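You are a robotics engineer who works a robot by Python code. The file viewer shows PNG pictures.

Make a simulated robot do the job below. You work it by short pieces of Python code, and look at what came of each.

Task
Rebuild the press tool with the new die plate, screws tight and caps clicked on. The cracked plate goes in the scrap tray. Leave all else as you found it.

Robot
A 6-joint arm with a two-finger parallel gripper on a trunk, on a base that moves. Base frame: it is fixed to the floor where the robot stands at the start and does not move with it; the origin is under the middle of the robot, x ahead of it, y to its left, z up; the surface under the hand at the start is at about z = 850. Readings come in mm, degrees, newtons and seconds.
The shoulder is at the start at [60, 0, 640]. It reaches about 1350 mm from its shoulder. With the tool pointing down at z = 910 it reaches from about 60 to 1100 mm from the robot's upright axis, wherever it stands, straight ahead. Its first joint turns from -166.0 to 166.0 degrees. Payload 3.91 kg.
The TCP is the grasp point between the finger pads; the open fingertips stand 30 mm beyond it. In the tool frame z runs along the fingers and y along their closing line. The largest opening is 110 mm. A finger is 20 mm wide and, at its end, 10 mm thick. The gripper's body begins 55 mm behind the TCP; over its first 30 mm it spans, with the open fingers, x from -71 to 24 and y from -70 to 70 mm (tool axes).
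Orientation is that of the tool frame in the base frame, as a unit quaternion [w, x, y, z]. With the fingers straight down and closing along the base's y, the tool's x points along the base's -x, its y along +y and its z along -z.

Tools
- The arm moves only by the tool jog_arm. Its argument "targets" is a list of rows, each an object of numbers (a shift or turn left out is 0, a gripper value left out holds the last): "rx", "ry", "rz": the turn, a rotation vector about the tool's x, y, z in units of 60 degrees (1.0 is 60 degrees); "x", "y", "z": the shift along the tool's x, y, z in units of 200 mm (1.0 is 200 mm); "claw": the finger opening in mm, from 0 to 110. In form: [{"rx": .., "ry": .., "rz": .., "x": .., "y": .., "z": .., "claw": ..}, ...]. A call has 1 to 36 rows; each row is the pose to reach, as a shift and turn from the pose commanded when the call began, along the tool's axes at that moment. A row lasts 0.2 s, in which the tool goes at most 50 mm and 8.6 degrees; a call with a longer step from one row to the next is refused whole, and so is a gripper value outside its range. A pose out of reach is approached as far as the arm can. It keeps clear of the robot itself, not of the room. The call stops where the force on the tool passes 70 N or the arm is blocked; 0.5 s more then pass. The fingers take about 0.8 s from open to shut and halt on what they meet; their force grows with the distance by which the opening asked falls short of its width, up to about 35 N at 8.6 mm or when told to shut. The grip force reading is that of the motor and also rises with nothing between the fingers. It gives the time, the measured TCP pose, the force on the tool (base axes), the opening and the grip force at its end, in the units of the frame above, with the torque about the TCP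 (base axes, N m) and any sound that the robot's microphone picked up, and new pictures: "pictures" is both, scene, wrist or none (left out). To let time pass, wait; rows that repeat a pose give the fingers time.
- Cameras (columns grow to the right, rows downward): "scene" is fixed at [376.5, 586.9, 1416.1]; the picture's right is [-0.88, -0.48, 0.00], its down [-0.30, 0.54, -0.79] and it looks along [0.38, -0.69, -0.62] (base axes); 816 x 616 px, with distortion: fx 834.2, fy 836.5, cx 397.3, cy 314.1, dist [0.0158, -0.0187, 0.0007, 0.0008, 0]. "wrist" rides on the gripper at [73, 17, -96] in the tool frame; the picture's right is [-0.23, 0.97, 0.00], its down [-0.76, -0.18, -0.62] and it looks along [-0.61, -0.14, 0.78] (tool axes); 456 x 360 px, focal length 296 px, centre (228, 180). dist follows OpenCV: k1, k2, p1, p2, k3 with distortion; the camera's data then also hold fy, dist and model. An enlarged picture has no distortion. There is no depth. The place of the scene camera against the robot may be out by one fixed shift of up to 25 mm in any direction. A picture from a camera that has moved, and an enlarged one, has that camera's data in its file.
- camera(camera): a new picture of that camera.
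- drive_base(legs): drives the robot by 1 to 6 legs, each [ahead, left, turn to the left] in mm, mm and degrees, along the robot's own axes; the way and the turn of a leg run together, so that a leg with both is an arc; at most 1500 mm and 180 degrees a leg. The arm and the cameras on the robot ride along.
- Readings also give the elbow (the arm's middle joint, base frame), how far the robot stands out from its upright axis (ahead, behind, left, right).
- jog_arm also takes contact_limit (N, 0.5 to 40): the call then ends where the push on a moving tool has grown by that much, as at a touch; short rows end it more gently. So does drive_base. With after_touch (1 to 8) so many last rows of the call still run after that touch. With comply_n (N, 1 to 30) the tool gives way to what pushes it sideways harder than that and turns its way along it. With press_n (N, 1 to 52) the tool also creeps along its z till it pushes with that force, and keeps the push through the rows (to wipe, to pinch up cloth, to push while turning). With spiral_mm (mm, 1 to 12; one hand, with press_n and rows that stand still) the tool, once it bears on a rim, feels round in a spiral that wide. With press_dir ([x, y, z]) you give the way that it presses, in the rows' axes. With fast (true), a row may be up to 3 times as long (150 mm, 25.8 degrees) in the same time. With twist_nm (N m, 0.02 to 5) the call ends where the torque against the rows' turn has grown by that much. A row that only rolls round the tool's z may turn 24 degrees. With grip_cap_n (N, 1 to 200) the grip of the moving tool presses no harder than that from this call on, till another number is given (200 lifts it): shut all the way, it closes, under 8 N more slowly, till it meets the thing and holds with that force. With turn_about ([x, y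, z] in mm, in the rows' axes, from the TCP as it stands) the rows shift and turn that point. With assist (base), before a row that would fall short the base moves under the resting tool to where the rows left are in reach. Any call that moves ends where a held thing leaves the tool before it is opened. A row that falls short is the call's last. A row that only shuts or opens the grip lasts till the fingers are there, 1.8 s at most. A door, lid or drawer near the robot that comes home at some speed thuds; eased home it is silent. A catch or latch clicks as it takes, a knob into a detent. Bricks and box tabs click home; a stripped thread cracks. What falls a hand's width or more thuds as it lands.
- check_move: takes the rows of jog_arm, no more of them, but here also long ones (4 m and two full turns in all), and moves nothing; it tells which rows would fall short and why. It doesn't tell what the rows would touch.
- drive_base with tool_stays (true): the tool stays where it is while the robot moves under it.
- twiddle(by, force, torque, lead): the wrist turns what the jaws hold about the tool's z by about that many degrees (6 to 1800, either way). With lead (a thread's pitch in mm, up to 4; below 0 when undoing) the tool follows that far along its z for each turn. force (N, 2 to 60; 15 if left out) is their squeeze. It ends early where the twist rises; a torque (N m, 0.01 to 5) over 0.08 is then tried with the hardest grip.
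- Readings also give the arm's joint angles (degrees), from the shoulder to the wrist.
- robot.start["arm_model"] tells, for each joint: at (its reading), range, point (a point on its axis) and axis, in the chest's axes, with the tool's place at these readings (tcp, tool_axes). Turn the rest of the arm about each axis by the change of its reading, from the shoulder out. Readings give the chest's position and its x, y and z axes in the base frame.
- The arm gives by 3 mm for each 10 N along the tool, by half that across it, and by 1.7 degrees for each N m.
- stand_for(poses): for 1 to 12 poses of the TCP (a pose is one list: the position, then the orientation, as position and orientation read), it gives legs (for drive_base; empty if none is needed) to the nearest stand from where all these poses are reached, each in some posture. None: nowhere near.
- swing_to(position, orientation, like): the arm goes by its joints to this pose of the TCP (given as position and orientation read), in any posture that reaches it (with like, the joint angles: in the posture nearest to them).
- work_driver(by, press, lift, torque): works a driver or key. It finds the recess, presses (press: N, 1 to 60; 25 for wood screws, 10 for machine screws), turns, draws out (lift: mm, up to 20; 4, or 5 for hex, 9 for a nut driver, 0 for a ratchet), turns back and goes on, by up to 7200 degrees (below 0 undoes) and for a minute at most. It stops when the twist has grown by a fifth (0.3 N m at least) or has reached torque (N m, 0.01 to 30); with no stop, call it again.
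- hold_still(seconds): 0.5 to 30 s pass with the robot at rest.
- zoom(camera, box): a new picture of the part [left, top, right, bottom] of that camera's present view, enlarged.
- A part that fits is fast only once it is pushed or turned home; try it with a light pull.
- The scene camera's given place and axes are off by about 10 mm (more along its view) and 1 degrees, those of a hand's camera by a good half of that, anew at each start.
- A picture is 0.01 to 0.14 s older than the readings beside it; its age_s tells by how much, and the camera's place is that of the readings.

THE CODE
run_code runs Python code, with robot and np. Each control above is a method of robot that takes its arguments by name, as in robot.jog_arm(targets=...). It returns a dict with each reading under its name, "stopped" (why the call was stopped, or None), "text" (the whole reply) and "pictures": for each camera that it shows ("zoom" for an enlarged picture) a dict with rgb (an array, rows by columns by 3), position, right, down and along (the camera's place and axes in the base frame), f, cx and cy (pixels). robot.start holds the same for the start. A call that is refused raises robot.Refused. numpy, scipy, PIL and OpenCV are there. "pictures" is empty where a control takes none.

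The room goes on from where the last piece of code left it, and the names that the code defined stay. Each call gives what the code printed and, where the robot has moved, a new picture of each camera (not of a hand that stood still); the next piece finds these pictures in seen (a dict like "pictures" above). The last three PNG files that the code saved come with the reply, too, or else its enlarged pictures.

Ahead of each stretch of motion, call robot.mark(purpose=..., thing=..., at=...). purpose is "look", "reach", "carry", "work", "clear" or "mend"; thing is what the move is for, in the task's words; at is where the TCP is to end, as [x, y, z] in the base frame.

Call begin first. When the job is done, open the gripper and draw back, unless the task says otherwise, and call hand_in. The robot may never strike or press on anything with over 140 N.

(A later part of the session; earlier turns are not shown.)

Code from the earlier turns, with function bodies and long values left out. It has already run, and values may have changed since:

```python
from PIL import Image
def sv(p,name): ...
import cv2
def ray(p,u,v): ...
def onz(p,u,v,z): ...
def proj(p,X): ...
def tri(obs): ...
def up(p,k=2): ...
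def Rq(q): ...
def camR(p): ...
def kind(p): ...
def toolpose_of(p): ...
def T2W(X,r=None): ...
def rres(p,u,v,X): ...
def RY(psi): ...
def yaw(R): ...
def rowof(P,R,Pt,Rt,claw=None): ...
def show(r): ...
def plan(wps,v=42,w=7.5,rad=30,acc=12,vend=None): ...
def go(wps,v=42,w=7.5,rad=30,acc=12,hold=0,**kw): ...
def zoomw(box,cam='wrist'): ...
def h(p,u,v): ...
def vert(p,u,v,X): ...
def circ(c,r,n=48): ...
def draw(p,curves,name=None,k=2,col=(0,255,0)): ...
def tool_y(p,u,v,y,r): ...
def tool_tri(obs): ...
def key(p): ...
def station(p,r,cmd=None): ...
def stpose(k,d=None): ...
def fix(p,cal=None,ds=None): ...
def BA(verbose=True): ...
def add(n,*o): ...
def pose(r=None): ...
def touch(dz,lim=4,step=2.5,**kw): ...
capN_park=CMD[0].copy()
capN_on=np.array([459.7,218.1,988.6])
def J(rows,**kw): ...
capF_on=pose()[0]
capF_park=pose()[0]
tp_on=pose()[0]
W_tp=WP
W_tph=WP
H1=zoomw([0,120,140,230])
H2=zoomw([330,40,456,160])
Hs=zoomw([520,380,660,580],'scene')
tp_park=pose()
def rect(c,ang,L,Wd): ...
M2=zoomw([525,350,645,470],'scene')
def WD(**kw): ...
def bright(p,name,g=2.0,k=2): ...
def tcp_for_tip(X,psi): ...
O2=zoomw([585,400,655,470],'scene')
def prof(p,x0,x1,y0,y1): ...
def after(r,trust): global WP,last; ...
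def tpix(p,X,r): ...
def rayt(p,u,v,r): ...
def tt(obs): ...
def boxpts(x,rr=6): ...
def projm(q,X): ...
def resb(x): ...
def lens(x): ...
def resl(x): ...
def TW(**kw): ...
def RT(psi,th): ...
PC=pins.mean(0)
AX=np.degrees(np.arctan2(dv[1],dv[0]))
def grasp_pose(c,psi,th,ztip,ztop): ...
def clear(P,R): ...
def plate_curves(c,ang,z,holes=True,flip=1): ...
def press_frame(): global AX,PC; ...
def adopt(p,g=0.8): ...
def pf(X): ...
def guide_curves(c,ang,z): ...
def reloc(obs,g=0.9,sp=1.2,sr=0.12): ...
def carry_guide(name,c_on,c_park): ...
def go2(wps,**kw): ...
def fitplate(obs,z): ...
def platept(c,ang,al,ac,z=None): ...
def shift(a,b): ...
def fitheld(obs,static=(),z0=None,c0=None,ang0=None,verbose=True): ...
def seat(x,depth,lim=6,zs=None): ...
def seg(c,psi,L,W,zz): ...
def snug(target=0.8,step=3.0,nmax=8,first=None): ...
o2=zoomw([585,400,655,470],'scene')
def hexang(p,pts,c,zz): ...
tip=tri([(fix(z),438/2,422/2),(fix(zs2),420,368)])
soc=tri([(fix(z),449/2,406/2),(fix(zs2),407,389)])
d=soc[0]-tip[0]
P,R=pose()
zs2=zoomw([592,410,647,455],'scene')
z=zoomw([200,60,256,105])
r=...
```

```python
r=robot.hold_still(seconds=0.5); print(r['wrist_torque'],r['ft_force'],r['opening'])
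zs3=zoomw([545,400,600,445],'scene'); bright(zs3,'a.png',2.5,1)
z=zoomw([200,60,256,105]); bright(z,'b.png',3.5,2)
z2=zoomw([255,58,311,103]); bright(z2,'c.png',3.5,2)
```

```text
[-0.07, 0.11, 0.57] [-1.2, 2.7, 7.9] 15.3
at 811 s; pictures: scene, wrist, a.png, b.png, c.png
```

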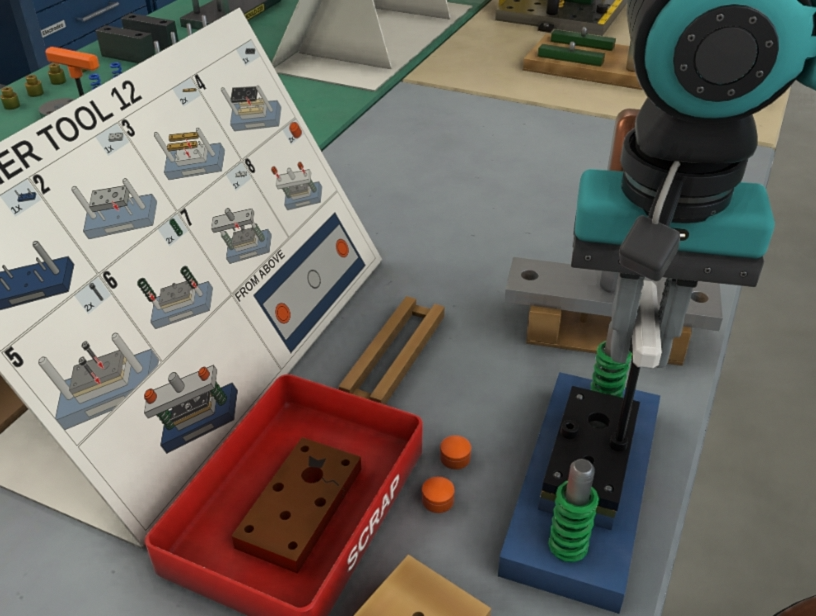

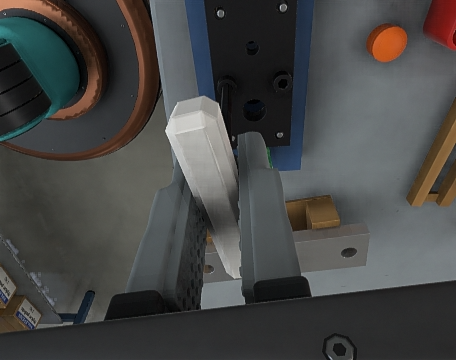

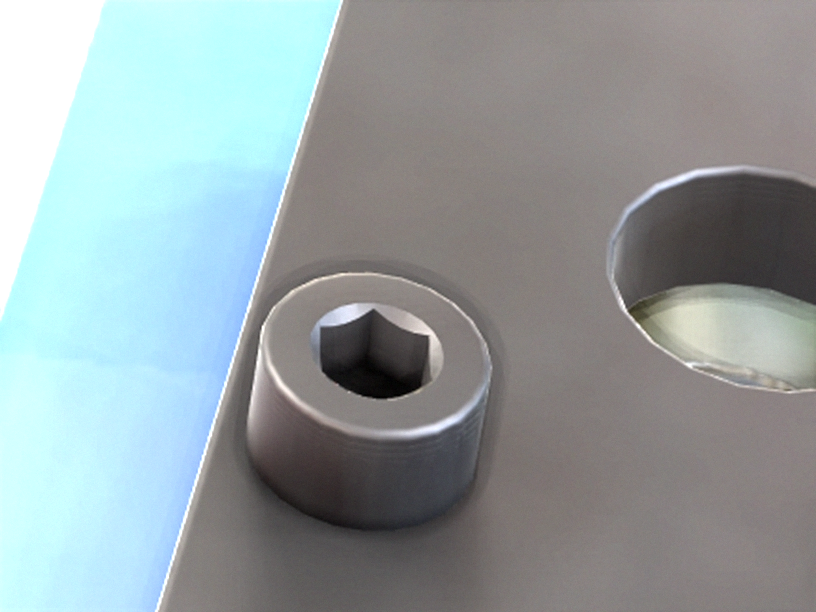

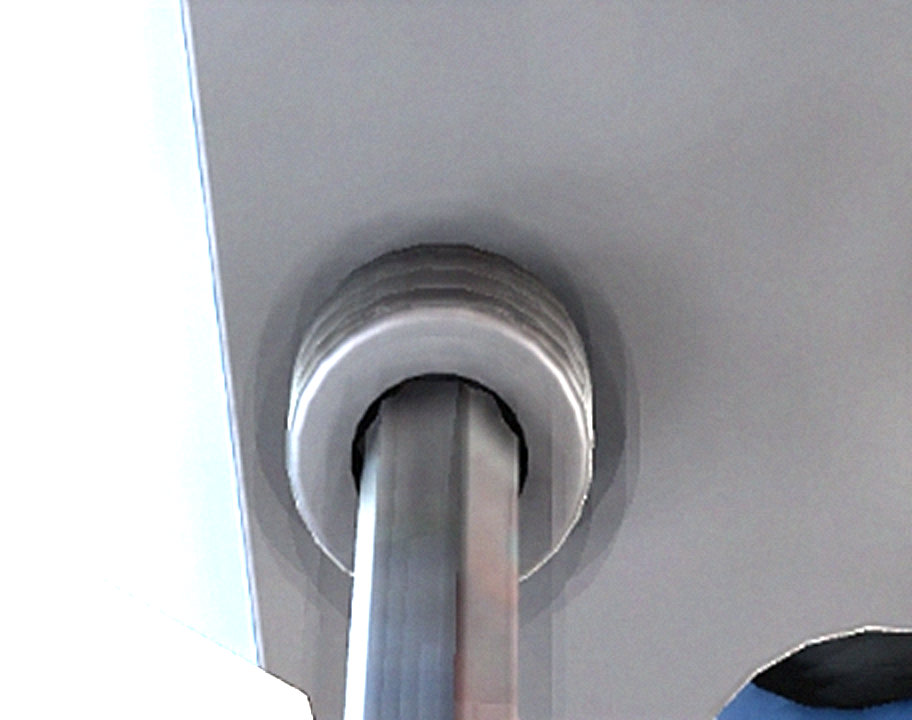

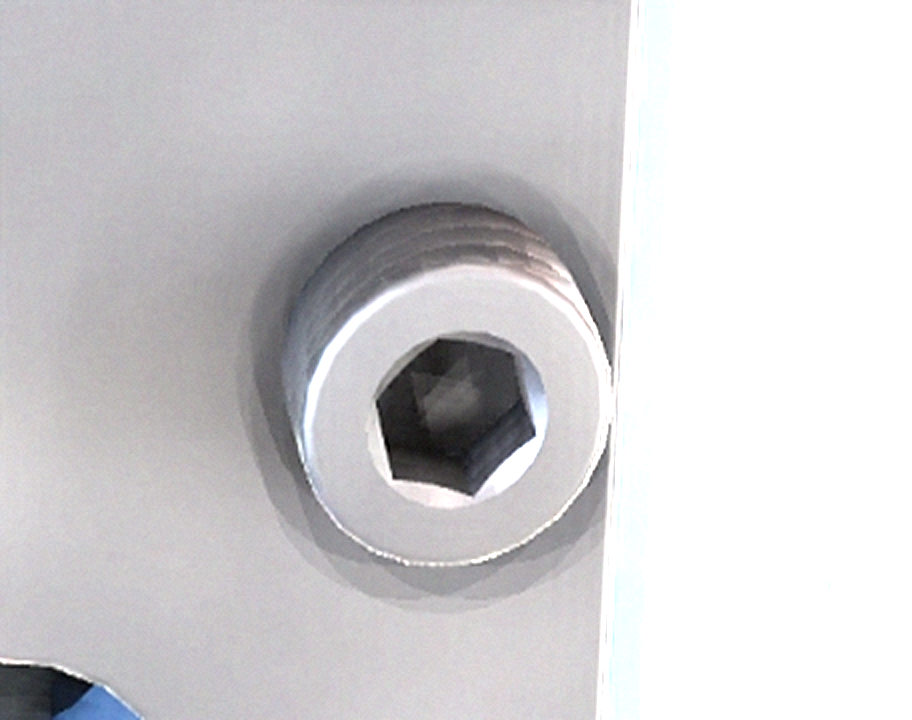

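```python
print('s1 now',hexang(zs3,[(322,326),(374,310),(429,335)],(376,351),915.8))
# find M2's box
best=None
f0=834.2
print(M2['f'],M2['cx'],M2['cy'])
for box in ([530,360,650,480],[520,360,680,480],[530,370,650,490],[540,370,660,490],[520,370,660,490],[530,350,650,470],[540,360,660,480],[520,350,680,470],[520,350,660,470]):
    t=zoomw(box,'scene'); print(box,t['f'],t['cx'],t['cy'])
    if abs(t['f']-M2['f'])<2 and abs(t['cx']-M2['cx'])<1 and abs(t['cy']-M2['cy'])<1: best=t;break
print(best is not None)
```

```text
s1 now (np.float64(-8.928977429768194), array([  -7.5,  -68.6, -130.7]), array([488.9, 141. , 915.8]))
4269.9 -550.9 -182.7
[530, 360, 650, 480] 4269.9 -576.6 -233.7
[520, 360, 680, 480] 4269.2 -627.2 -233.6
[530, 370, 650, 490] 4269.9 -576.6 -284.7
[540, 370, 660, 490] 4272.8 -628.0 -284.8
[520, 370, 660, 490] 4269.9 -576.2 -284.7
[530, 350, 650, 470] 4269.9 -576.6 -182.7
[540, 360, 660, 480] 4272.8 -628.3 -233.9
[520, 350, 680, 470] 4266.9 -626.8 -182.4
[520, 350, 660, 470] 4269.9 -576.6 -182.7
False
at 811 s; pictures: 644_zoom.png, 645_zoom.png, 646_zoom.png
```

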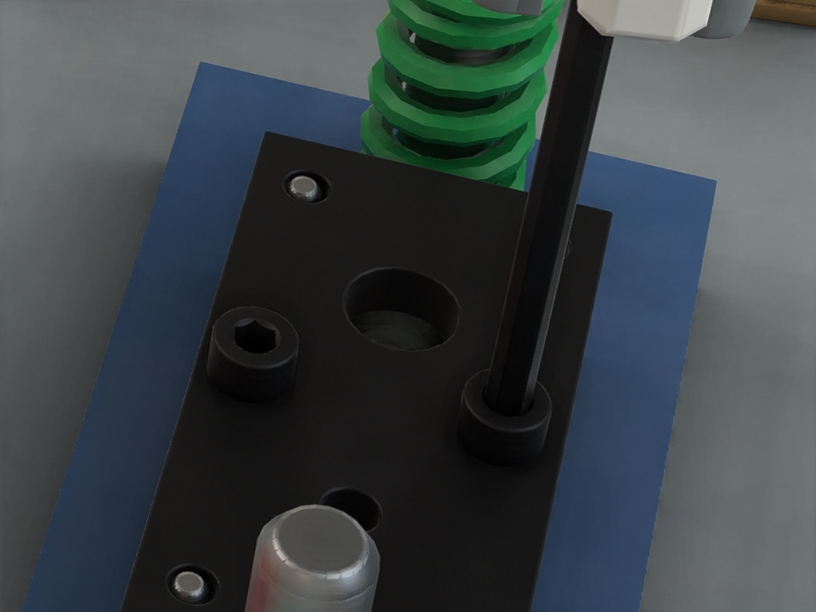

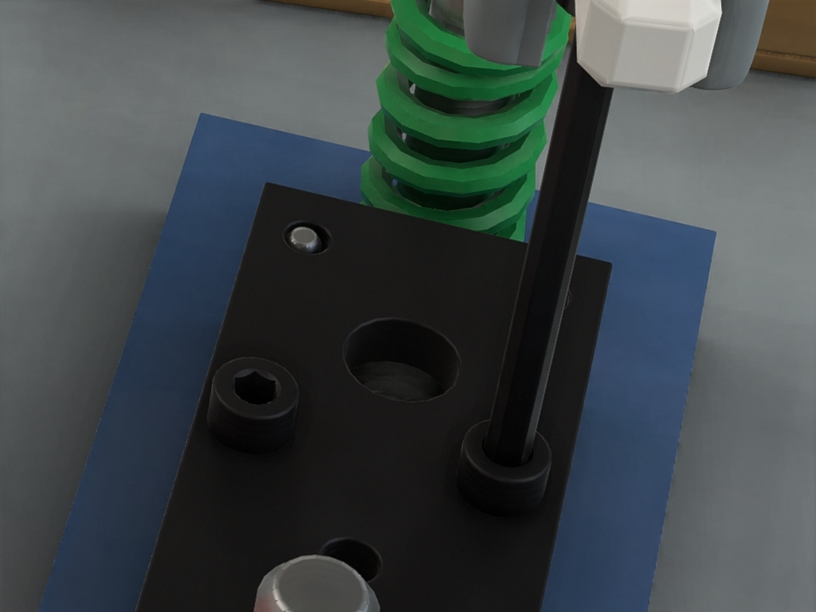

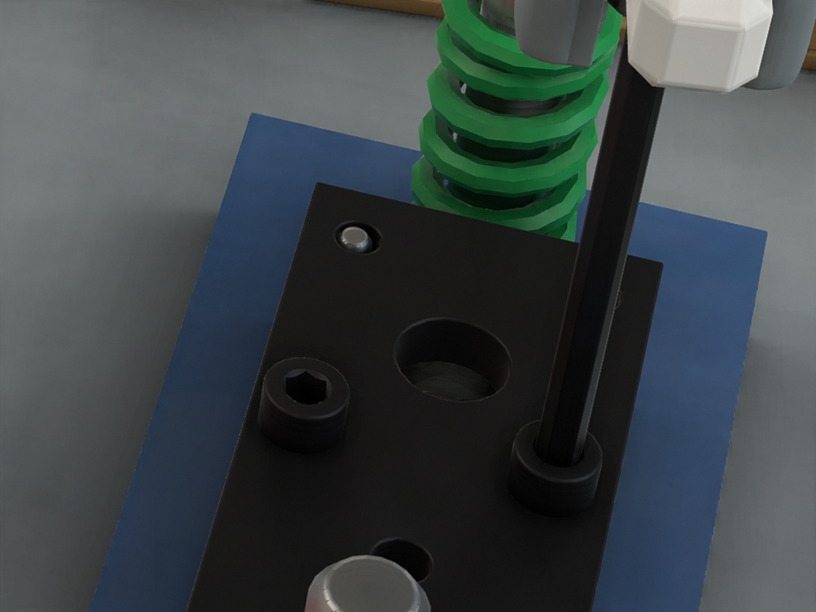

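```python
ms=[zoomw([525,350,645,470],'scene') for _ in range(4)]; t=ms[0]; print(t['f'],t['cx'],t['cy'])
def gray(p): return cv2.cvtColor(p['rgb'],cv2.COLOR_RGB2GRAY).astype(np.float32)
gb=np.mean([gray(m) for m in ms],0); ga=gray(M2)
def reg(ga,gb,mask):
    from scipy.ndimage import gaussian_filter as gf, shift as sh
    from scipy.optimize import minimize
    A=gf(ga,0.9)-gf(ga,3); B=gf(gb,0.9)-gf(gb,3)
    ys,xs=np.nonzero(mask)
    from scipy.ndimage import map_coordinates as mc
    a=A[ys,xs]; a=(a-a.mean())/a.std()
    def f(s):
        b=mc(B,[ys+s[1],xs+s[0]],order=3,prefilter=False); return -np.mean(a*(b-b.mean())/b.std())
    o=minimize(f,[0.1,0.1],method='Nelder-Mead',options=dict(initial_simplex=[[0,0],[1,0],[0,1]],xatol=1e-3)); return np.round(o.x,2),round(-o.fun,2)
Y,X=np.mgrid[:612,:816]
def ring(c,ax,lo=0.75,hi=1.15): 
    e=np.hypot((X-c[0])/ax[0],(Y-c[1])/ax[1]); return (e>lo)&(e<hi)
print('s1 rim',reg(ga,gb,ring((331,388),(44,31))))
print('s1 rim far',reg(ga,gb,ring((331,388),(44,31))&(Y<388)),'near',reg(ga,gb,ring((331,388),(44,31))&(Y>388)))
print('s2 rim near',reg(ga,gb,ring((583,450),(45,32))&(Y>455)))
print('base corner L',reg(ga,gb,np.hypot(X-278,Y-114)<30))
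print('base corner R',reg(ga,gb,np.hypot(X-791,Y-232)<22))
print('post',reg(ga,gb,ring((393,586),(45,30),0.7,1.3)&(Y<600)))
Image.fromarray(np.clip(np.hstack([cv2.resize(g[335:465,270:400],None,fx=4,fy=4,interpolation=cv2.INTER_CUBIC) for g in (ga,gb)])*3.5,0,255).astype(np.uint8)).save('a.png')
ga2,gb2=gray(O2),gray(o2)
print('s2 O2 vs after twiddle',reg(ga2,gb2,ring((402,336),(77,55),0.85,1.12)&((Y>336)|(X<370))))
```

```text
4269.9 -550.9 -182.7
s1 rim (array([0.3, 0.2]), np.float64(0.97))
s1 rim far (array([0.4, 0.2]), np.float64(0.94)) near (array([0.2, 0.2]), np.float64(0.98))
s2 rim near (array([0.1, 0.3]), np.float64(0.99))
base corner L (array([0.6, 0. ]), np.float64(0.99))
base corner R (array([0.5, 0.3]), np.float64(0.99))
post (array([-0.3, -0.1]), np.float64(0.98))
s2 O2 vs after twiddle (array([0.1, 0.6]), np.float64(0.95))
at 811 s; pictures: a.png
```

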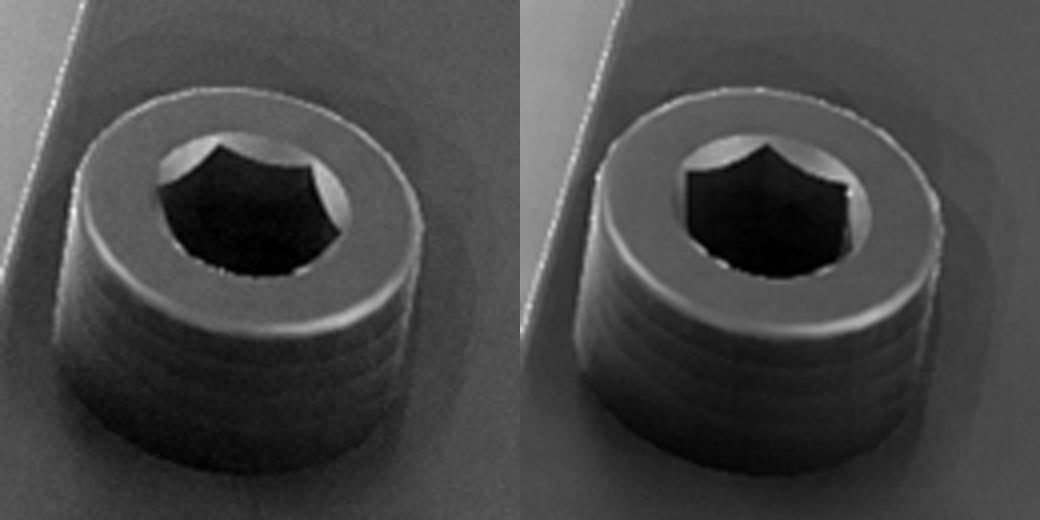

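```python
robot.mark(purpose='carry',thing='hex key',at=[525.6,326.6,975])
P,R=pose()
r=go([((450.7,136.5,1031.5),-68,0,4),((450.7,136.5,1042),-68,0,10),((470,150,1075),-45,0,35),((520,250,1075),50,0,42),((525.7,326.7,1045),80.7,0,35),((525.7,326.7,1014),80.7,0,15)],rad=12,w=8.2,hold=1)
z=zoomw([190,55,266,115]); bright(z,'a.png',1.5,2)
zs=zoomw([385,570,455,616],'scene'); bright(zs,'b.png',1.3,1)
```

```text
t 818.5 P [ 525.4  326.5 1012.6] yaw 80.5 tilt [ 0.1 -0.2] F [-0.1, -0.5, -0.5] T [-0.01, 0.02, 0.01] open 15.3 grip 34.7 stop None
    joints allow a turn about the tool's z of: [210.0, -120.0]
    meas-cmd [-0.   0.2 -1.8] [-0.23, 0.01, -0.2]
    cmd [ 525.7  326.8 1013.5] yaw 80.6
at 819 s; pictures: scene, wrist, a.png, b.png
```

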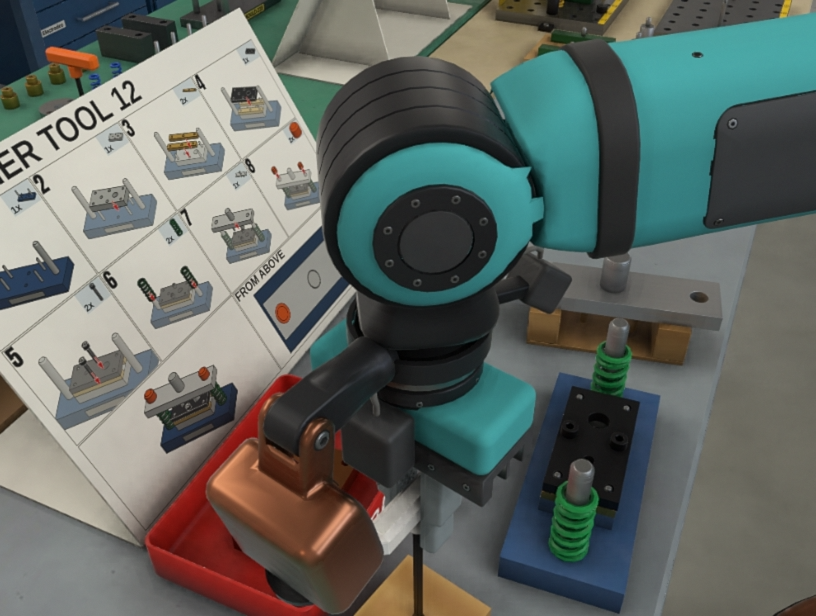

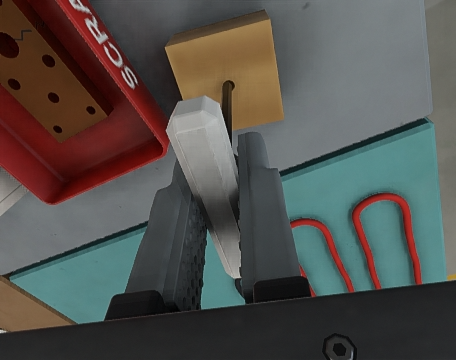

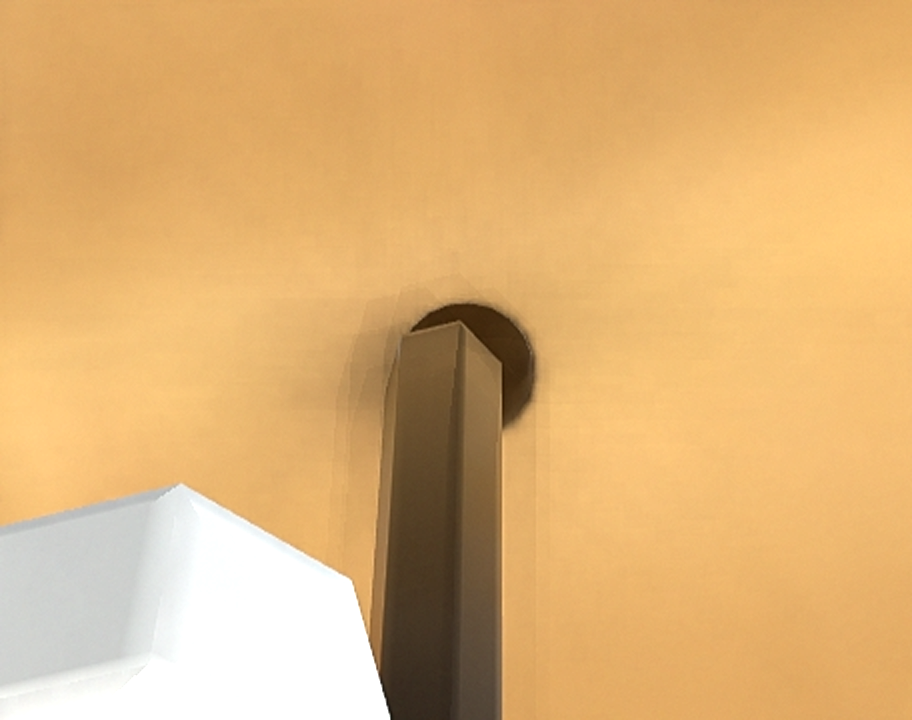

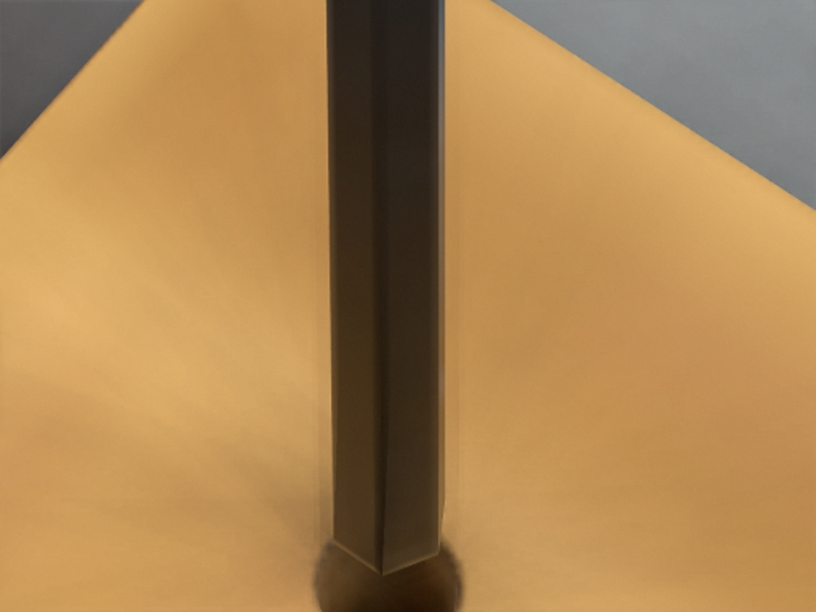

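```python
tip=tri([(fix(z),443/2,375/2),(fix(zs),388,524)])
hol=tri([(fix(z),466/2,369/2),(fix(zs),389,590)])
d=hol[0]-tip[0]; print(tip,hol,d)
assert np.linalg.norm(d[:2])<2.5
P,R=pose(); Q=P+[d[0],d[1],0]
rows=[rowof(P,R,Q-[0,0,1.0],R),rowof(P,R,Q-[0,0,2.5],R)]+[rowof(P,R,Q-[0,0,2.5+3.0*(i+1)],R) for i in range(13)]
r=J(rows,contact_limit=5,pictures='both')
```

```text
(array([525.6, 326.7, 894.7]), [array([ 2.5, -1.7]), array([-5.5, -2.5])]) (array([524.8, 328.2, 890.8]), [array([ 2.7, -1.8]), array([-6.2, -2.7])]) [-0.8  1.5 -3.9]
t 822.2 P [525.5 325.6 973.9] yaw 80.5 tilt [-0.  -0.3] F [-0.9, -0.2, 2.0] T [-0.06, -0.01, 0.03] open 15.3 grip 34.5 stop stopped in row 15: the force on the tool changed by as much as was asked; the commanded pose now lies on the row's line, as far along as the tool got
    joints allow a turn about the tool's z of: [210.0, -120.0]
    cmd [524.9 328.3 974.3] yaw 80.6
at 822 s; pictures: scene, wrist
```

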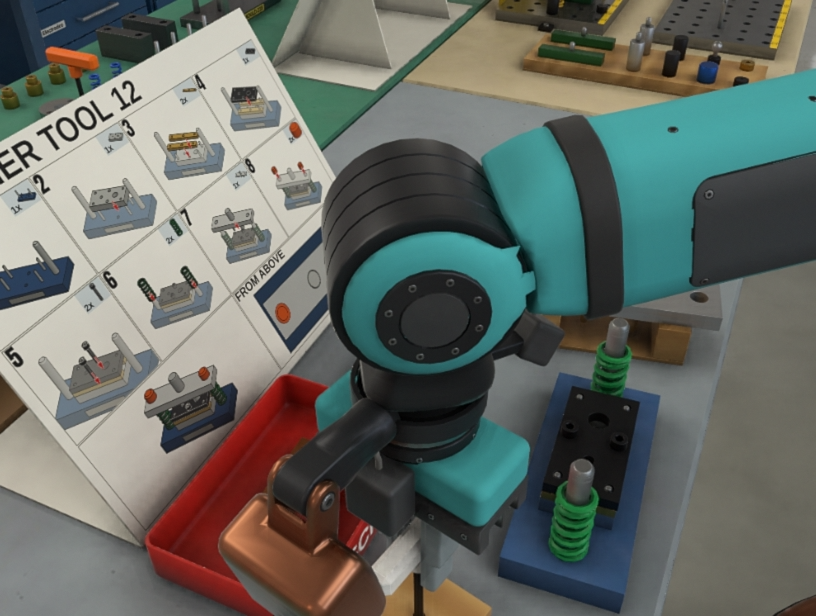

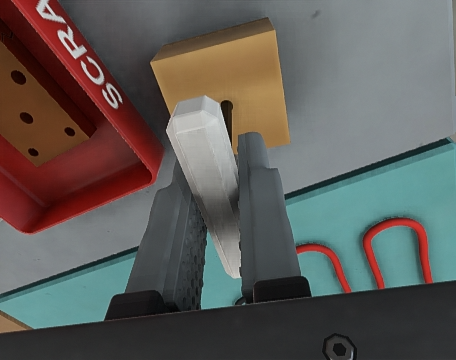

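```python
print(tp_park,yaw(tp_park[1]),tp_on,yaw(tp_on[1]))
robot.mark(purpose='clear',thing='hex key',at=[525,328,1025])
P,R=pose()
r=J([rowof(P,R,P,R,34)])
robot.mark(purpose='reach',thing='top plate',at=[516.6,-63.0,941])
r=go([((P[0],P[1],1030),80.6,34,30),((522,240,1040),50,38,45),((517,-40,1030),-68,44,45),((516.6,-63.0,990),-75.4,44,25)],rad=14,w=8.2,hold=1,pictures='both')
bright(r['pictures']['wrist'],'a.png',1.2,2)
```

```text
Traceback (most recent call last):
  File "code138", line 1, in <module>
    print(tp_park,yaw(tp_park[1]),tp_on,yaw(tp_on[1]))
                                        ~~~^^^^^^^^^^
  File "code8", line 5, in yaw
    def yaw(R): return np.degrees(np.arctan2(-R[0,1],R[1,1]))
                                              ~^^^^^
IndexError: invalid index to scalar variable.
at 822 s; pictures: none, as the robot has not moved
```

```python
print(tp_park,tp_on)
robot.mark(purpose='clear',thing='hex key',at=[525,328,1025])
P,R=pose()
r=J([rowof(P,R,P,R,34)])
robot.mark(purpose='reach',thing='top plate',at=[516.6,-63.0,941])
r=go([((P[0],P[1],1030),80.6,34,30),((522,240,1040),50,38,45),((517,-40,1030),-68,44,45),((516.6,-63.0,990),-75.4,44,25)],rad=14,w=8.2,hold=1,pictures='both')
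bright(r['pictures']['wrist'],'a.png',1.2,2)
```

```text
(array([516.6, -63. , 939.9]), array([[-0.3,  1. , -0. ],
       [ 1. ,  0.3,  0. ],
       [ 0. , -0. , -1. ]])) [470.5 138.  983.3]
t 822.8 P [526.  325.3 973.4] yaw 80.5 tilt [-0.1 -0.4] F [-0.8, -0.9, 0.0] T [-0.02, -0.04, 0.01] open 34.5 grip 0.0 stop None
    mean force: [0.34, -0.09, 0.43] | joints allow a turn about the tool's z of: [210.0, -120.0]
    meas-cmd [ 0.4 -2.2 -0.4] [-0.32, 0.1, -0.17]
    cmd [525.  327.6 974.2] yaw 80.6
t 828.8 P [516.7 -65.  992.5] yaw -75.2 tilt [0.2 0.1] F [0.4, -0.3, 0.2] T [0.0, 0.01, 0.03] open 44.2 grip 0.1 stop None
    joints allow a turn about the tool's z of: [100.0, -240.0]
    meas-cmd [ 0.3 -2.   1.6] [0.17, -0.18, 0.19]
    cmd [516.8 -64.6 991.3] yaw -75.3
at 829 s; pictures: scene, wrist, a.png
```

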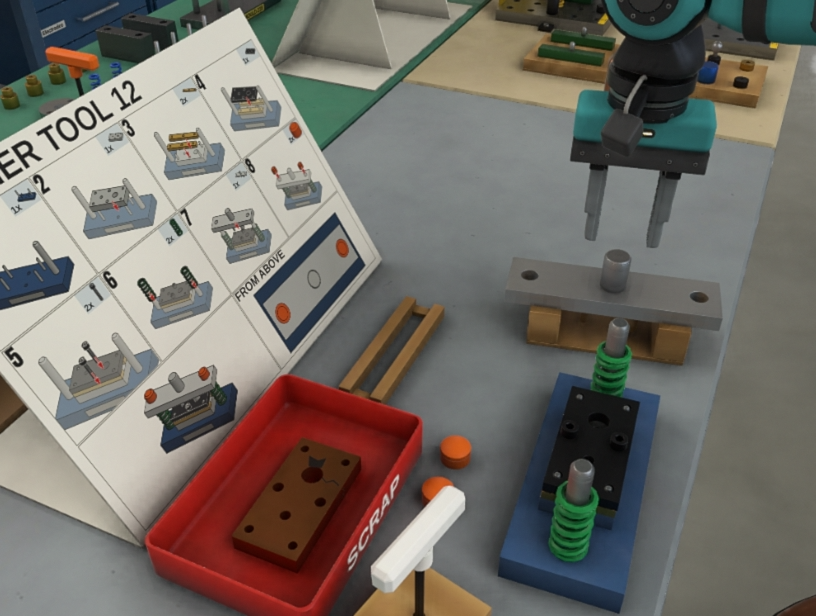

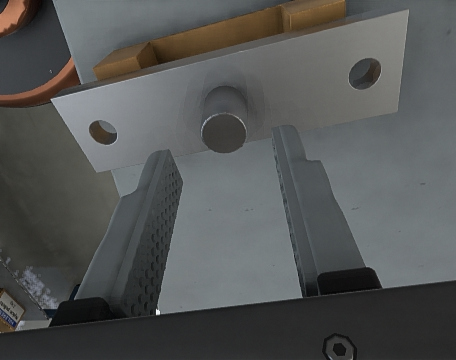

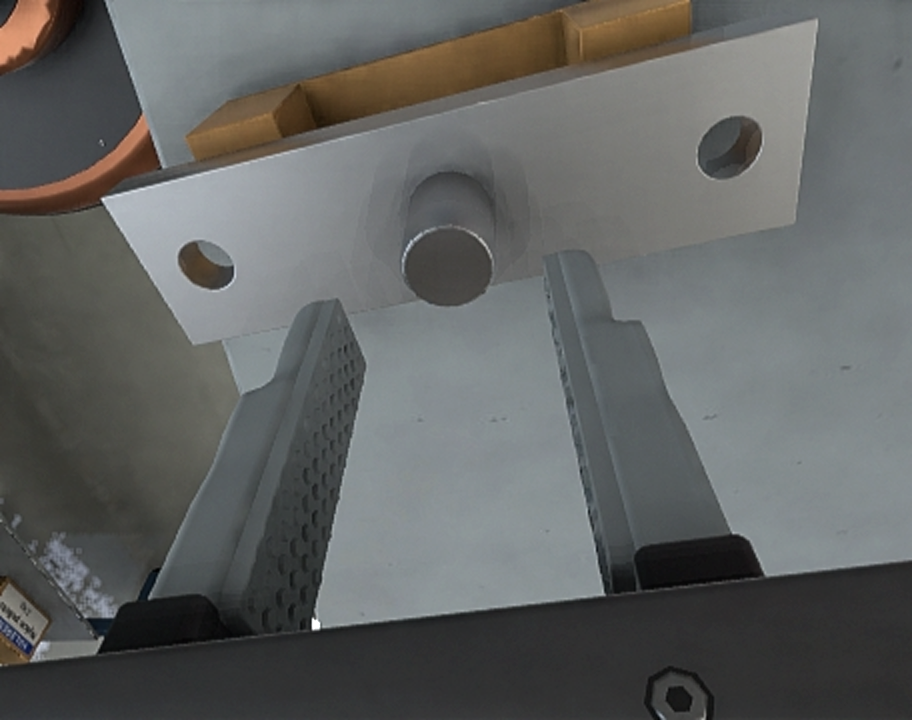

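```python
w=r['pictures']['wrist']; q=fix(w)
for zz in (905,906,907):
    C=np.array([onz(q,u/2,v/2,zz) for u,v in [(103,198),(818,18),(796,222),(193,344)]])
    H=np.array([onz(q,u/2,v/2,zz) for u,v in [(207,265),(729,147)]])
    print(zz,C.mean(0),np.linalg.norm(C[1]-C[0]),np.linalg.norm(C[2]-C[1]),np.degrees(np.arctan2(*(C[1]+C[2]-C[0]-C[3])[[1,0]])),H.mean(0),np.linalg.norm(H[1]-H[0]),np.degrees(np.arctan2(*(H[1]-H[0])[[1,0]])))
print(onz(q,224,132.5,940.2))
zs=zoomw([495,235,735,345],'scene')
c=np.array([516.6,-63.0])
draw(zs,[seg(c,14.6,200,55,906),circ(np.array([*c,940.2]),12.5)],'b.png',1)
Image.fromarray(np.hstack([up(W_tp,1),up(W_tph,1)])).save('a.png')
```

```text
905 [516.2 -64.3 905. ] 200.85465793369985 55.668720268286414 14.747635430258054 [516.  -64.3 905. ] 161.3305139468022 14.827796334704113
906 [516.2 -63.9 906. ] 199.66203330228203 55.338173356034126 14.747635430258047 [516.  -63.9 906. ] 160.37257377896304 14.82779633470412
907 [516.2 -63.5 907. ] 198.46940867086417 55.007626443781874 14.747635430258043 [516.  -63.4 907. ] 159.41463361112406 14.82779633470412
[516.2 -63.6 940.2]
at 829 s; pictures: b.png, a.png
```

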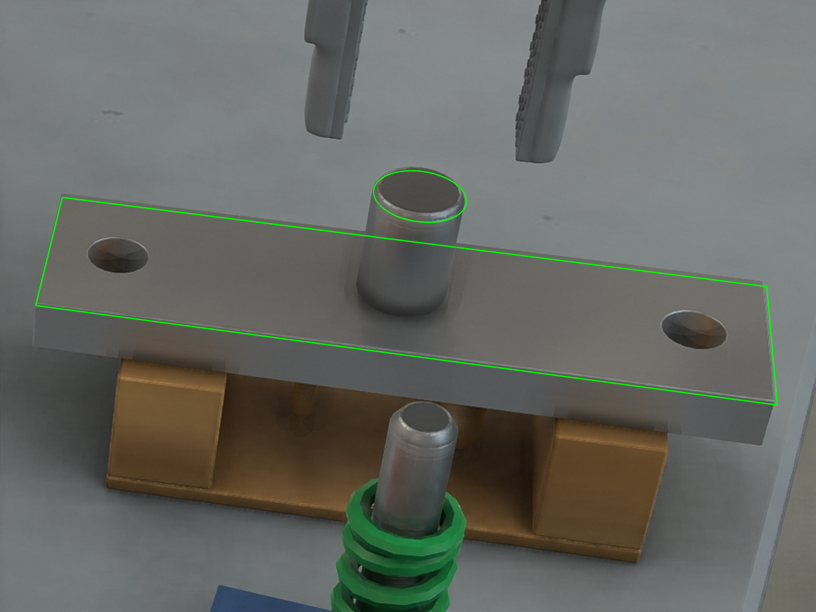

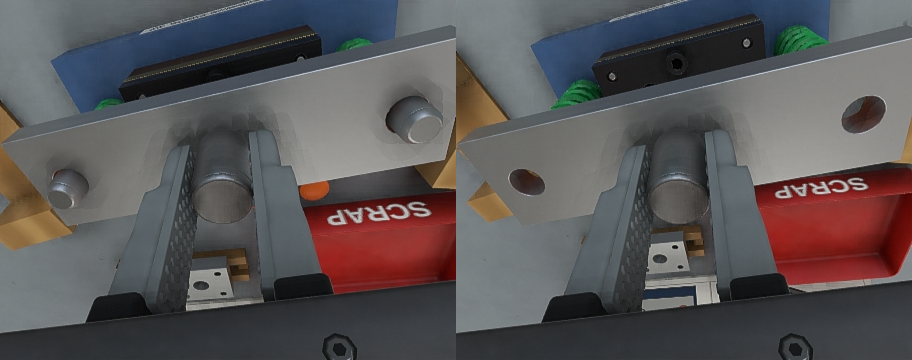

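```python
r=go([((516.2,-63.8,965),-75.2,44,25),((516.2,-63.8,940.4),-75.2,38,18)],rad=4)
P,R=pose()
r=J([rowof(P,R,P,R,0)])
assert 23<r['opening']<27
robot.mark(purpose='carry',thing='top plate',at=[470.5,138.0,983.3])
P,R=pose()
r=go([((P[0],P[1],P[2]+48),None,0,7)],acc=3,pictures='both')
Image.fromarray(np.hstack([up(r['pictures']['wrist'],1),up(W_tph,1)])).save('a.png')
```

```text
t 830.1 P [516.7 -63.1 939.5] yaw -75.2 tilt [0.2 0.3] F [-0.7, 0.3, 0.0] T [0.03, -0.03, 0.04] open 38.3 grip 0.0 stop None
    joints allow a turn about the tool's z of: [100.0, -240.0]
    meas-cmd [ 0.2  1.4 -0.7] [0.28, -0.09, 0.02]
    cmd [516.2 -63.4 940.2] yaw -75.2
t 830.7 P [516.4 -62.9 939.3] yaw -75.2 tilt [0.1 0.2] F [1.1, -0.2, -0.3] T [0.01, -0.05, 0.01] open 24.8 grip 35.0 stop None
    mean force: [0.54, -0.11, 0.15] | joints allow a turn about the tool's z of: [100.0, -240.0]
    meas-cmd [-0.2  1.2 -0.7] [0.14, -0.02, 0.01]
    cmd [516.2 -63.  940. ] yaw -75.2
t 832.9 P [516.2 -62.5 988.5] yaw -75.2 tilt [0.1 0.2] F [0.0, -0.5, -6.4] T [-0.02, -0.03, 0.0] open 24.8 grip 35.1 stop None
    joints allow a turn about the tool's z of: [100.0, -240.0]
    meas-cmd [-0.4 -0.1  1. ] [0.13, -0.03, 0.03]
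    cmd [516.1 -63.1 988.3] yaw -75.2
at 833 s; pictures: scene, wrist, a.png
```

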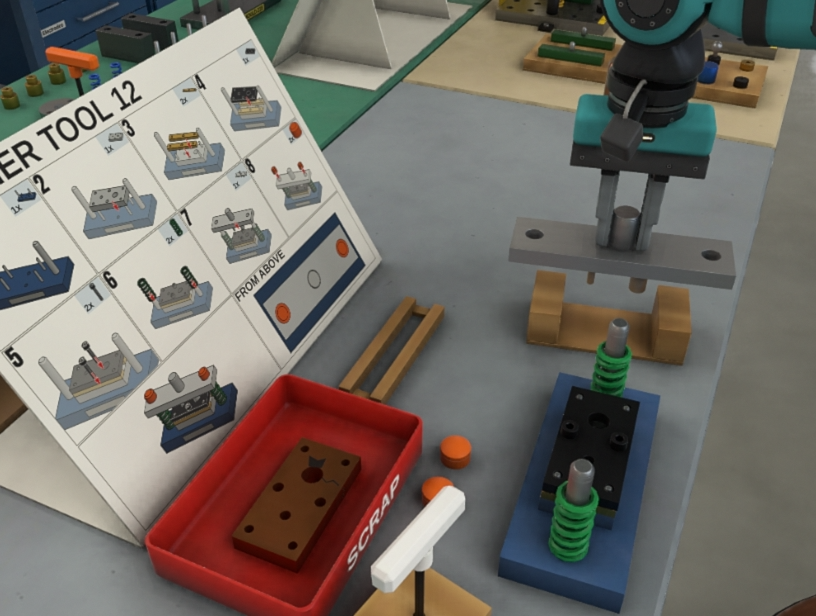

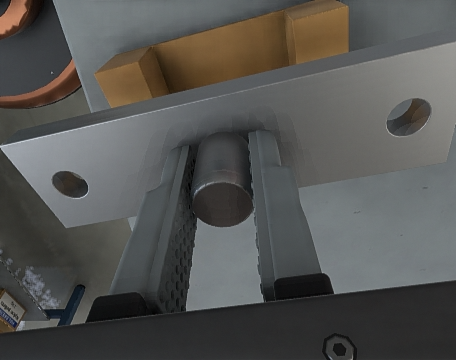

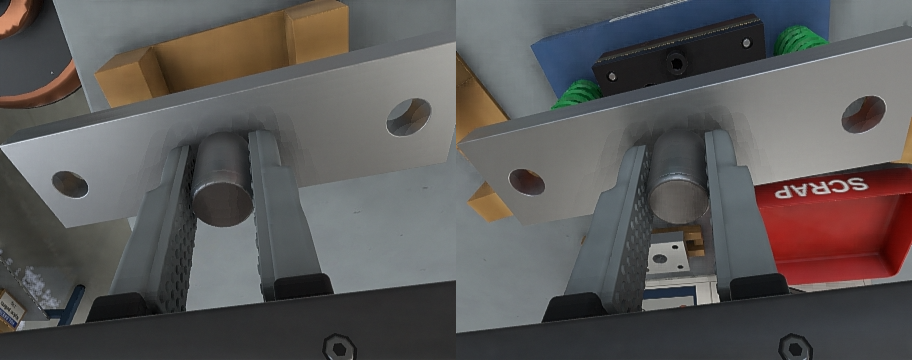

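```python
P,R=pose()
r=go([((P[0]-2,P[1]+8,1068),-72,0,25),((473,128,1068),5,0,30),((470.4,138.2,1050),8.1,0,20),((470.4,138.2,1020),8.1,0,12)],rad=14,w=6,acc=7,hold=1,pictures='both')
h1=zoomw([0,120,140,230]); h2=zoomw([330,40,456,160]); hs=zoomw([520,380,660,580],'scene')
Image.fromarray(np.vstack([np.hstack([up(h1,1),up(H1,1)]),np.hstack([up(h2,1),up(H2,1)])])).save('a.png')
Image.fromarray(np.hstack([up(hs,1)[:,130:690],up(Hs,1)[:,130:690]])).save('b.png')
```

```text
t 839.0 P [ 472.3  140.5 1019.6] yaw 7.8 tilt [-0.1 -0.4] F [1.3, 0.3, -7.7] T [0.0, 0.03, -0.01] open 24.8 grip 35.0 stop None
    joints allow a turn about the tool's z of: [160.0, -180.0]
    meas-cmd [ 1.4  2.1 -0.6] [-0.26, 0.17, -0.27]
    cmd [ 471.5  139.9 1019.5] yaw 8.0
at 839 s; pictures: scene, wrist, a.png, b.png
```

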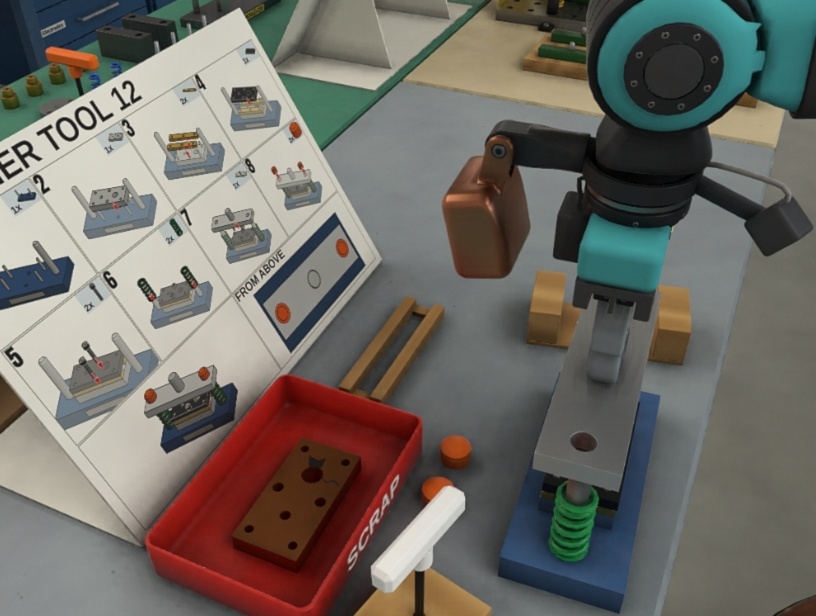

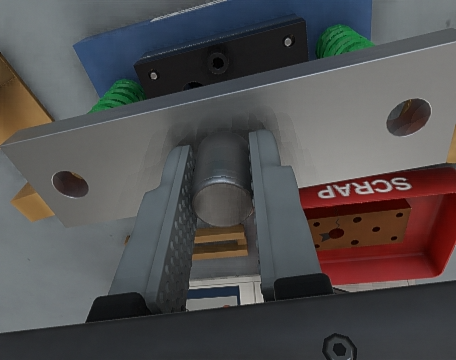

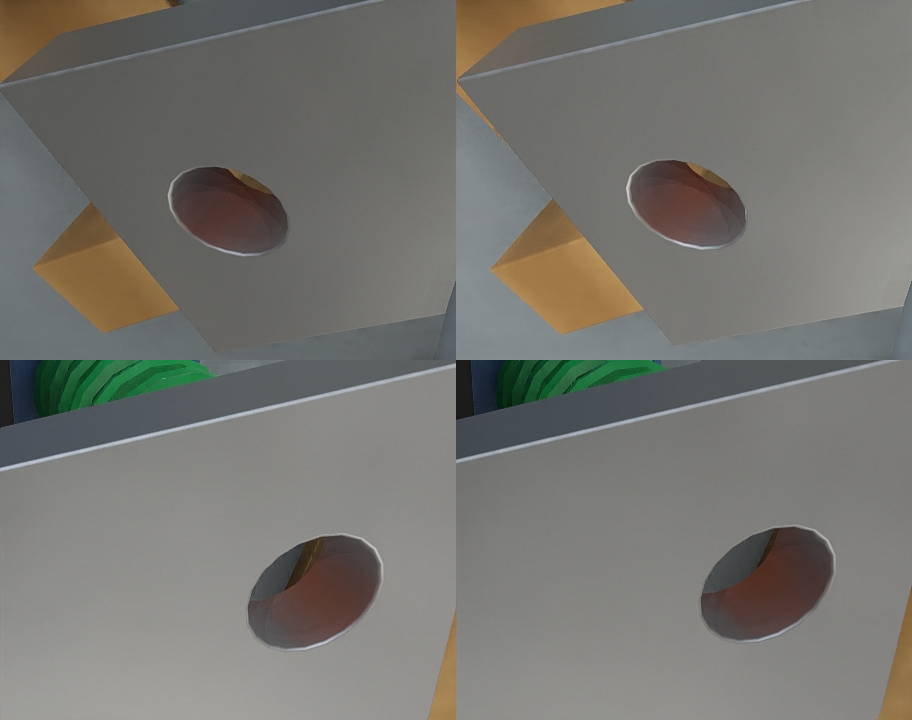

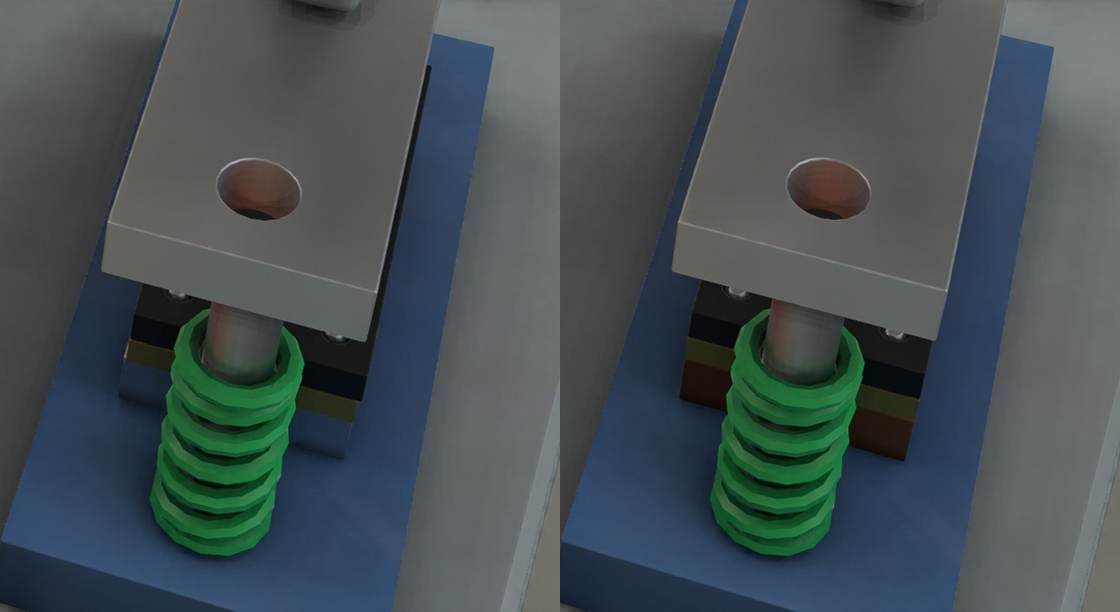

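```python
zp=zoomw([130,20,310,100]); bright(zp,'a.png',1.5,2)
```

```text
at 839 s; pictures: a.png
```

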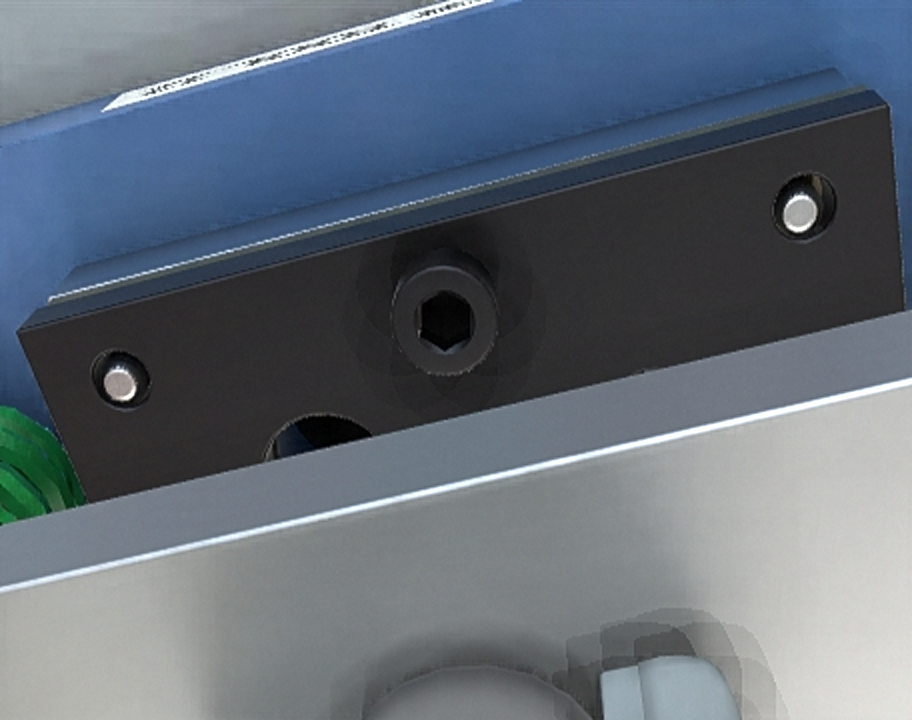

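```python
obs=[(h1,228,211,(-80,0)),(h1,216,351,(-100,27.5)),(h2,315,232,(80,0)),(hs,389,189,(80,0)),(hs,238,221,(100,27.5)),(hs,507,291,(100,-27.5))]
st=[(*h(zp,119,383),'pin_f-'),(*h(zp,799,211),'pin_n-'),(*h(zp,445,320),'scr-')]
x=fitheld(obs,st,z0=985.3)
obs0=[(H1,230,204,(-80,0)),(H1,217,344,(-100,27.5)),(H2,312,224,(80,0)),(Hs,399,188,(80,0)),(Hs,248,221,(100,27.5)),(Hs,517,291,(100,-27.5))]
st0=[(W_tph,155.7,76.8,'pin_f-'),(W_tph,290.5,43,'pin_n-')]
x0=fitheld(obs0,st0,z0=985.3)
print(PC,AX)
```

```text
part off [1.68, 1.22, 1.06] tilt [-0.1, -0.06] yaw -0.01 sd [0.26, 0.3, 0.54, 0.22, 0.47, 0.14] station [0.15, -0.41, 0.07, 0.0, 0.01, -0.06] maxres 0.22
part off [0.24, -0.63, -0.26] tilt [0.16, -0.14] yaw 0.11 sd [0.26, 0.3, 0.53, 0.23, 0.47, 0.14] station [-0.01, -0.5, -0.37, -0.0, 0.01, -0.04] maxres 0.26
[470.4 138.2 907.1] 98.05311890598477
at 839 s; pictures: none, as the robot has not moved
```

```python
P,R=pose(); Q=P+[-1.6,-1.5,0]
zs_=[1.5,4,6.5,8.5,10.5,12.5,15,18,21,24,27,30,32.5,35,37,39,41]
r=J([rowof(P,R,Q-[0,0,z_],R) for z_ in zs_],contact_limit=6,pictures='both')
print(P[2]-pose()[0][2])
Image.fromarray(np.hstack([up(r['pictures']['wrist'],1),up(W_tp,1)])).save('a.png')
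```

```text
t 843.0 P [470.2 137.9 982.3] yaw 7.9 tilt [-0.2 -0. ] F [-0.1, 0.9, -5.5] T [0.15, 0.0, 0.0] open 24.8 grip 35.0 stop stopped in row 17: the force on the tool changed by as much as was asked; the commanded pose now lies on the row's line, as far along as the tool got
    joints allow a turn about the tool's z of: [160.0, -180.0]
    cmd [469.9 138.4 982. ] yaw 8.0
37.53548164330664
at 843 s; pictures: scene, wrist, a.png
```

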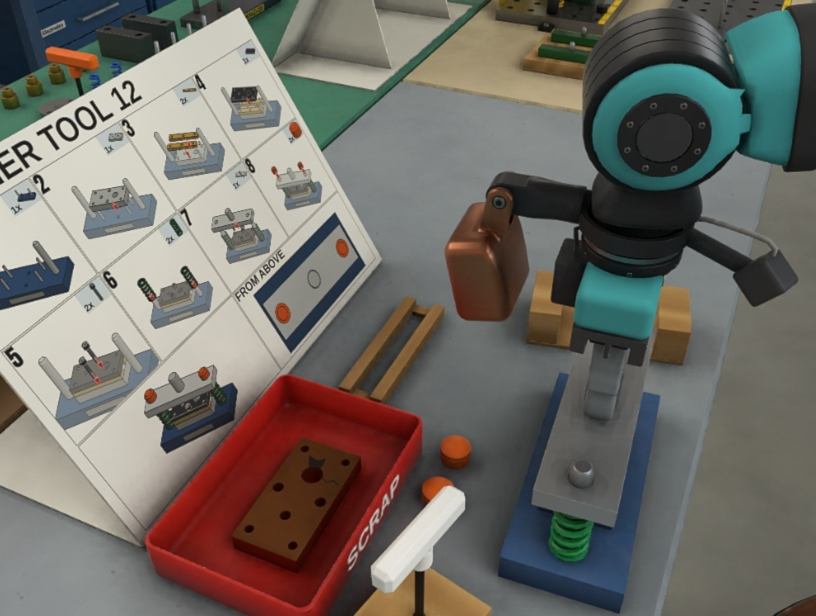

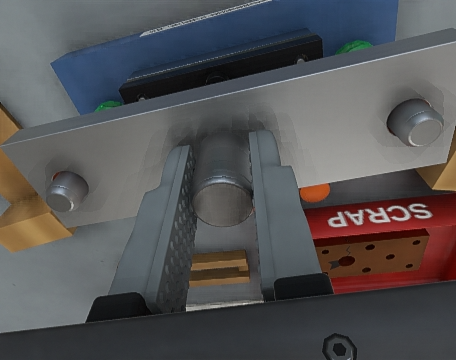

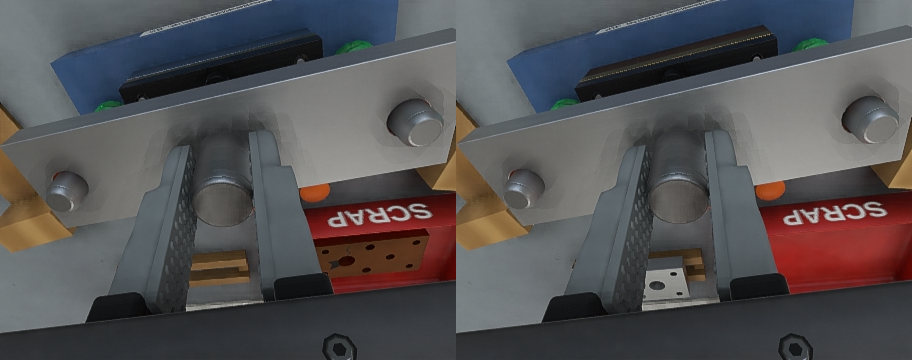

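```python
print(capN_park,capF_park,capN_on,capF_on)
P,R=pose()
r=J([rowof(P,R,P-[0,0,1.5],R,0),rowof(P,R,P-[0,0,1.5],R,0)])
robot.mark(purpose='clear',thing='top plate',at=[500,142,1005])
P,R=pose()
r=J([rowof(P,R,P,R,38)])
robot.mark(purpose='reach',thing='far cap',at=[578.3,158.3,884])
r=go([((P[0]+2,P[1],1003),8.2,38,18),((565,155,1003),8.4,38,35),((578.3,158.3,960),8.4,36,35),((578.3,158.3,912),8.4,36,22)],rad=16,hold=1,pictures='both')
z=zoomw([150,70,330,210]); 
draw(z,[circ(np.array([578.3,158.3,865.3]),12.5),circ(np.array([571.6,205.7,865.3]),12.5)],'a.png',2)
```

```text
[571.6 205.7 885.6] [578.3 158.3 879.9] [459.7 218.1 988.6] [482.2  58.9 985.3]
t 843.4 P [470.2 137.9 982.3] yaw 7.8 tilt [-0.1 -0.1] F [-1.0, 0.4, -4.6] T [0.24, 0.06, 0.02] open 24.8 grip 34.8 stop None
    joints allow a turn about the tool's z of: [160.0, -180.0]
    meas-cmd [-0.5 -0.1  1.5] [-0.01, 0.13, -0.2]
    cmd [469.7 138.4 980.9] yaw 8.0
t 844.2 P [470.5 137.7 981. ] yaw 7.9 tilt [ 0.  -0.5] F [0.1, 0.0, 0.5] T [0.02, -0.01, 0.01] open 37.9 grip 0.1 stop None
    mean force: [0.21, 0.11, -1.02] | joints allow a turn about the tool's z of: [160.0, -180.0]
    meas-cmd [-0.4 -0.4  0. ] [-0.36, -0.07, -0.04]
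    cmd [469.6 138.2 980.9] yaw 7.9
t 846.6 P [579.4 157.7 912.2] yaw 8.4 tilt [-0.1  0.2] F [0.0, -0.6, 0.9] T [0.02, 0.0, 0.02] open 36.0 grip 0.0 stop None
    joints allow a turn about the tool's z of: [160.0, -180.0]
    meas-cmd [ 0.8 -0.7 -0.1] [0.16, 0.09, -0.01]
    cmd [578.5 158.1 912. ] yaw 8.4
at 847 s; pictures: scene, wrist, a.png
```

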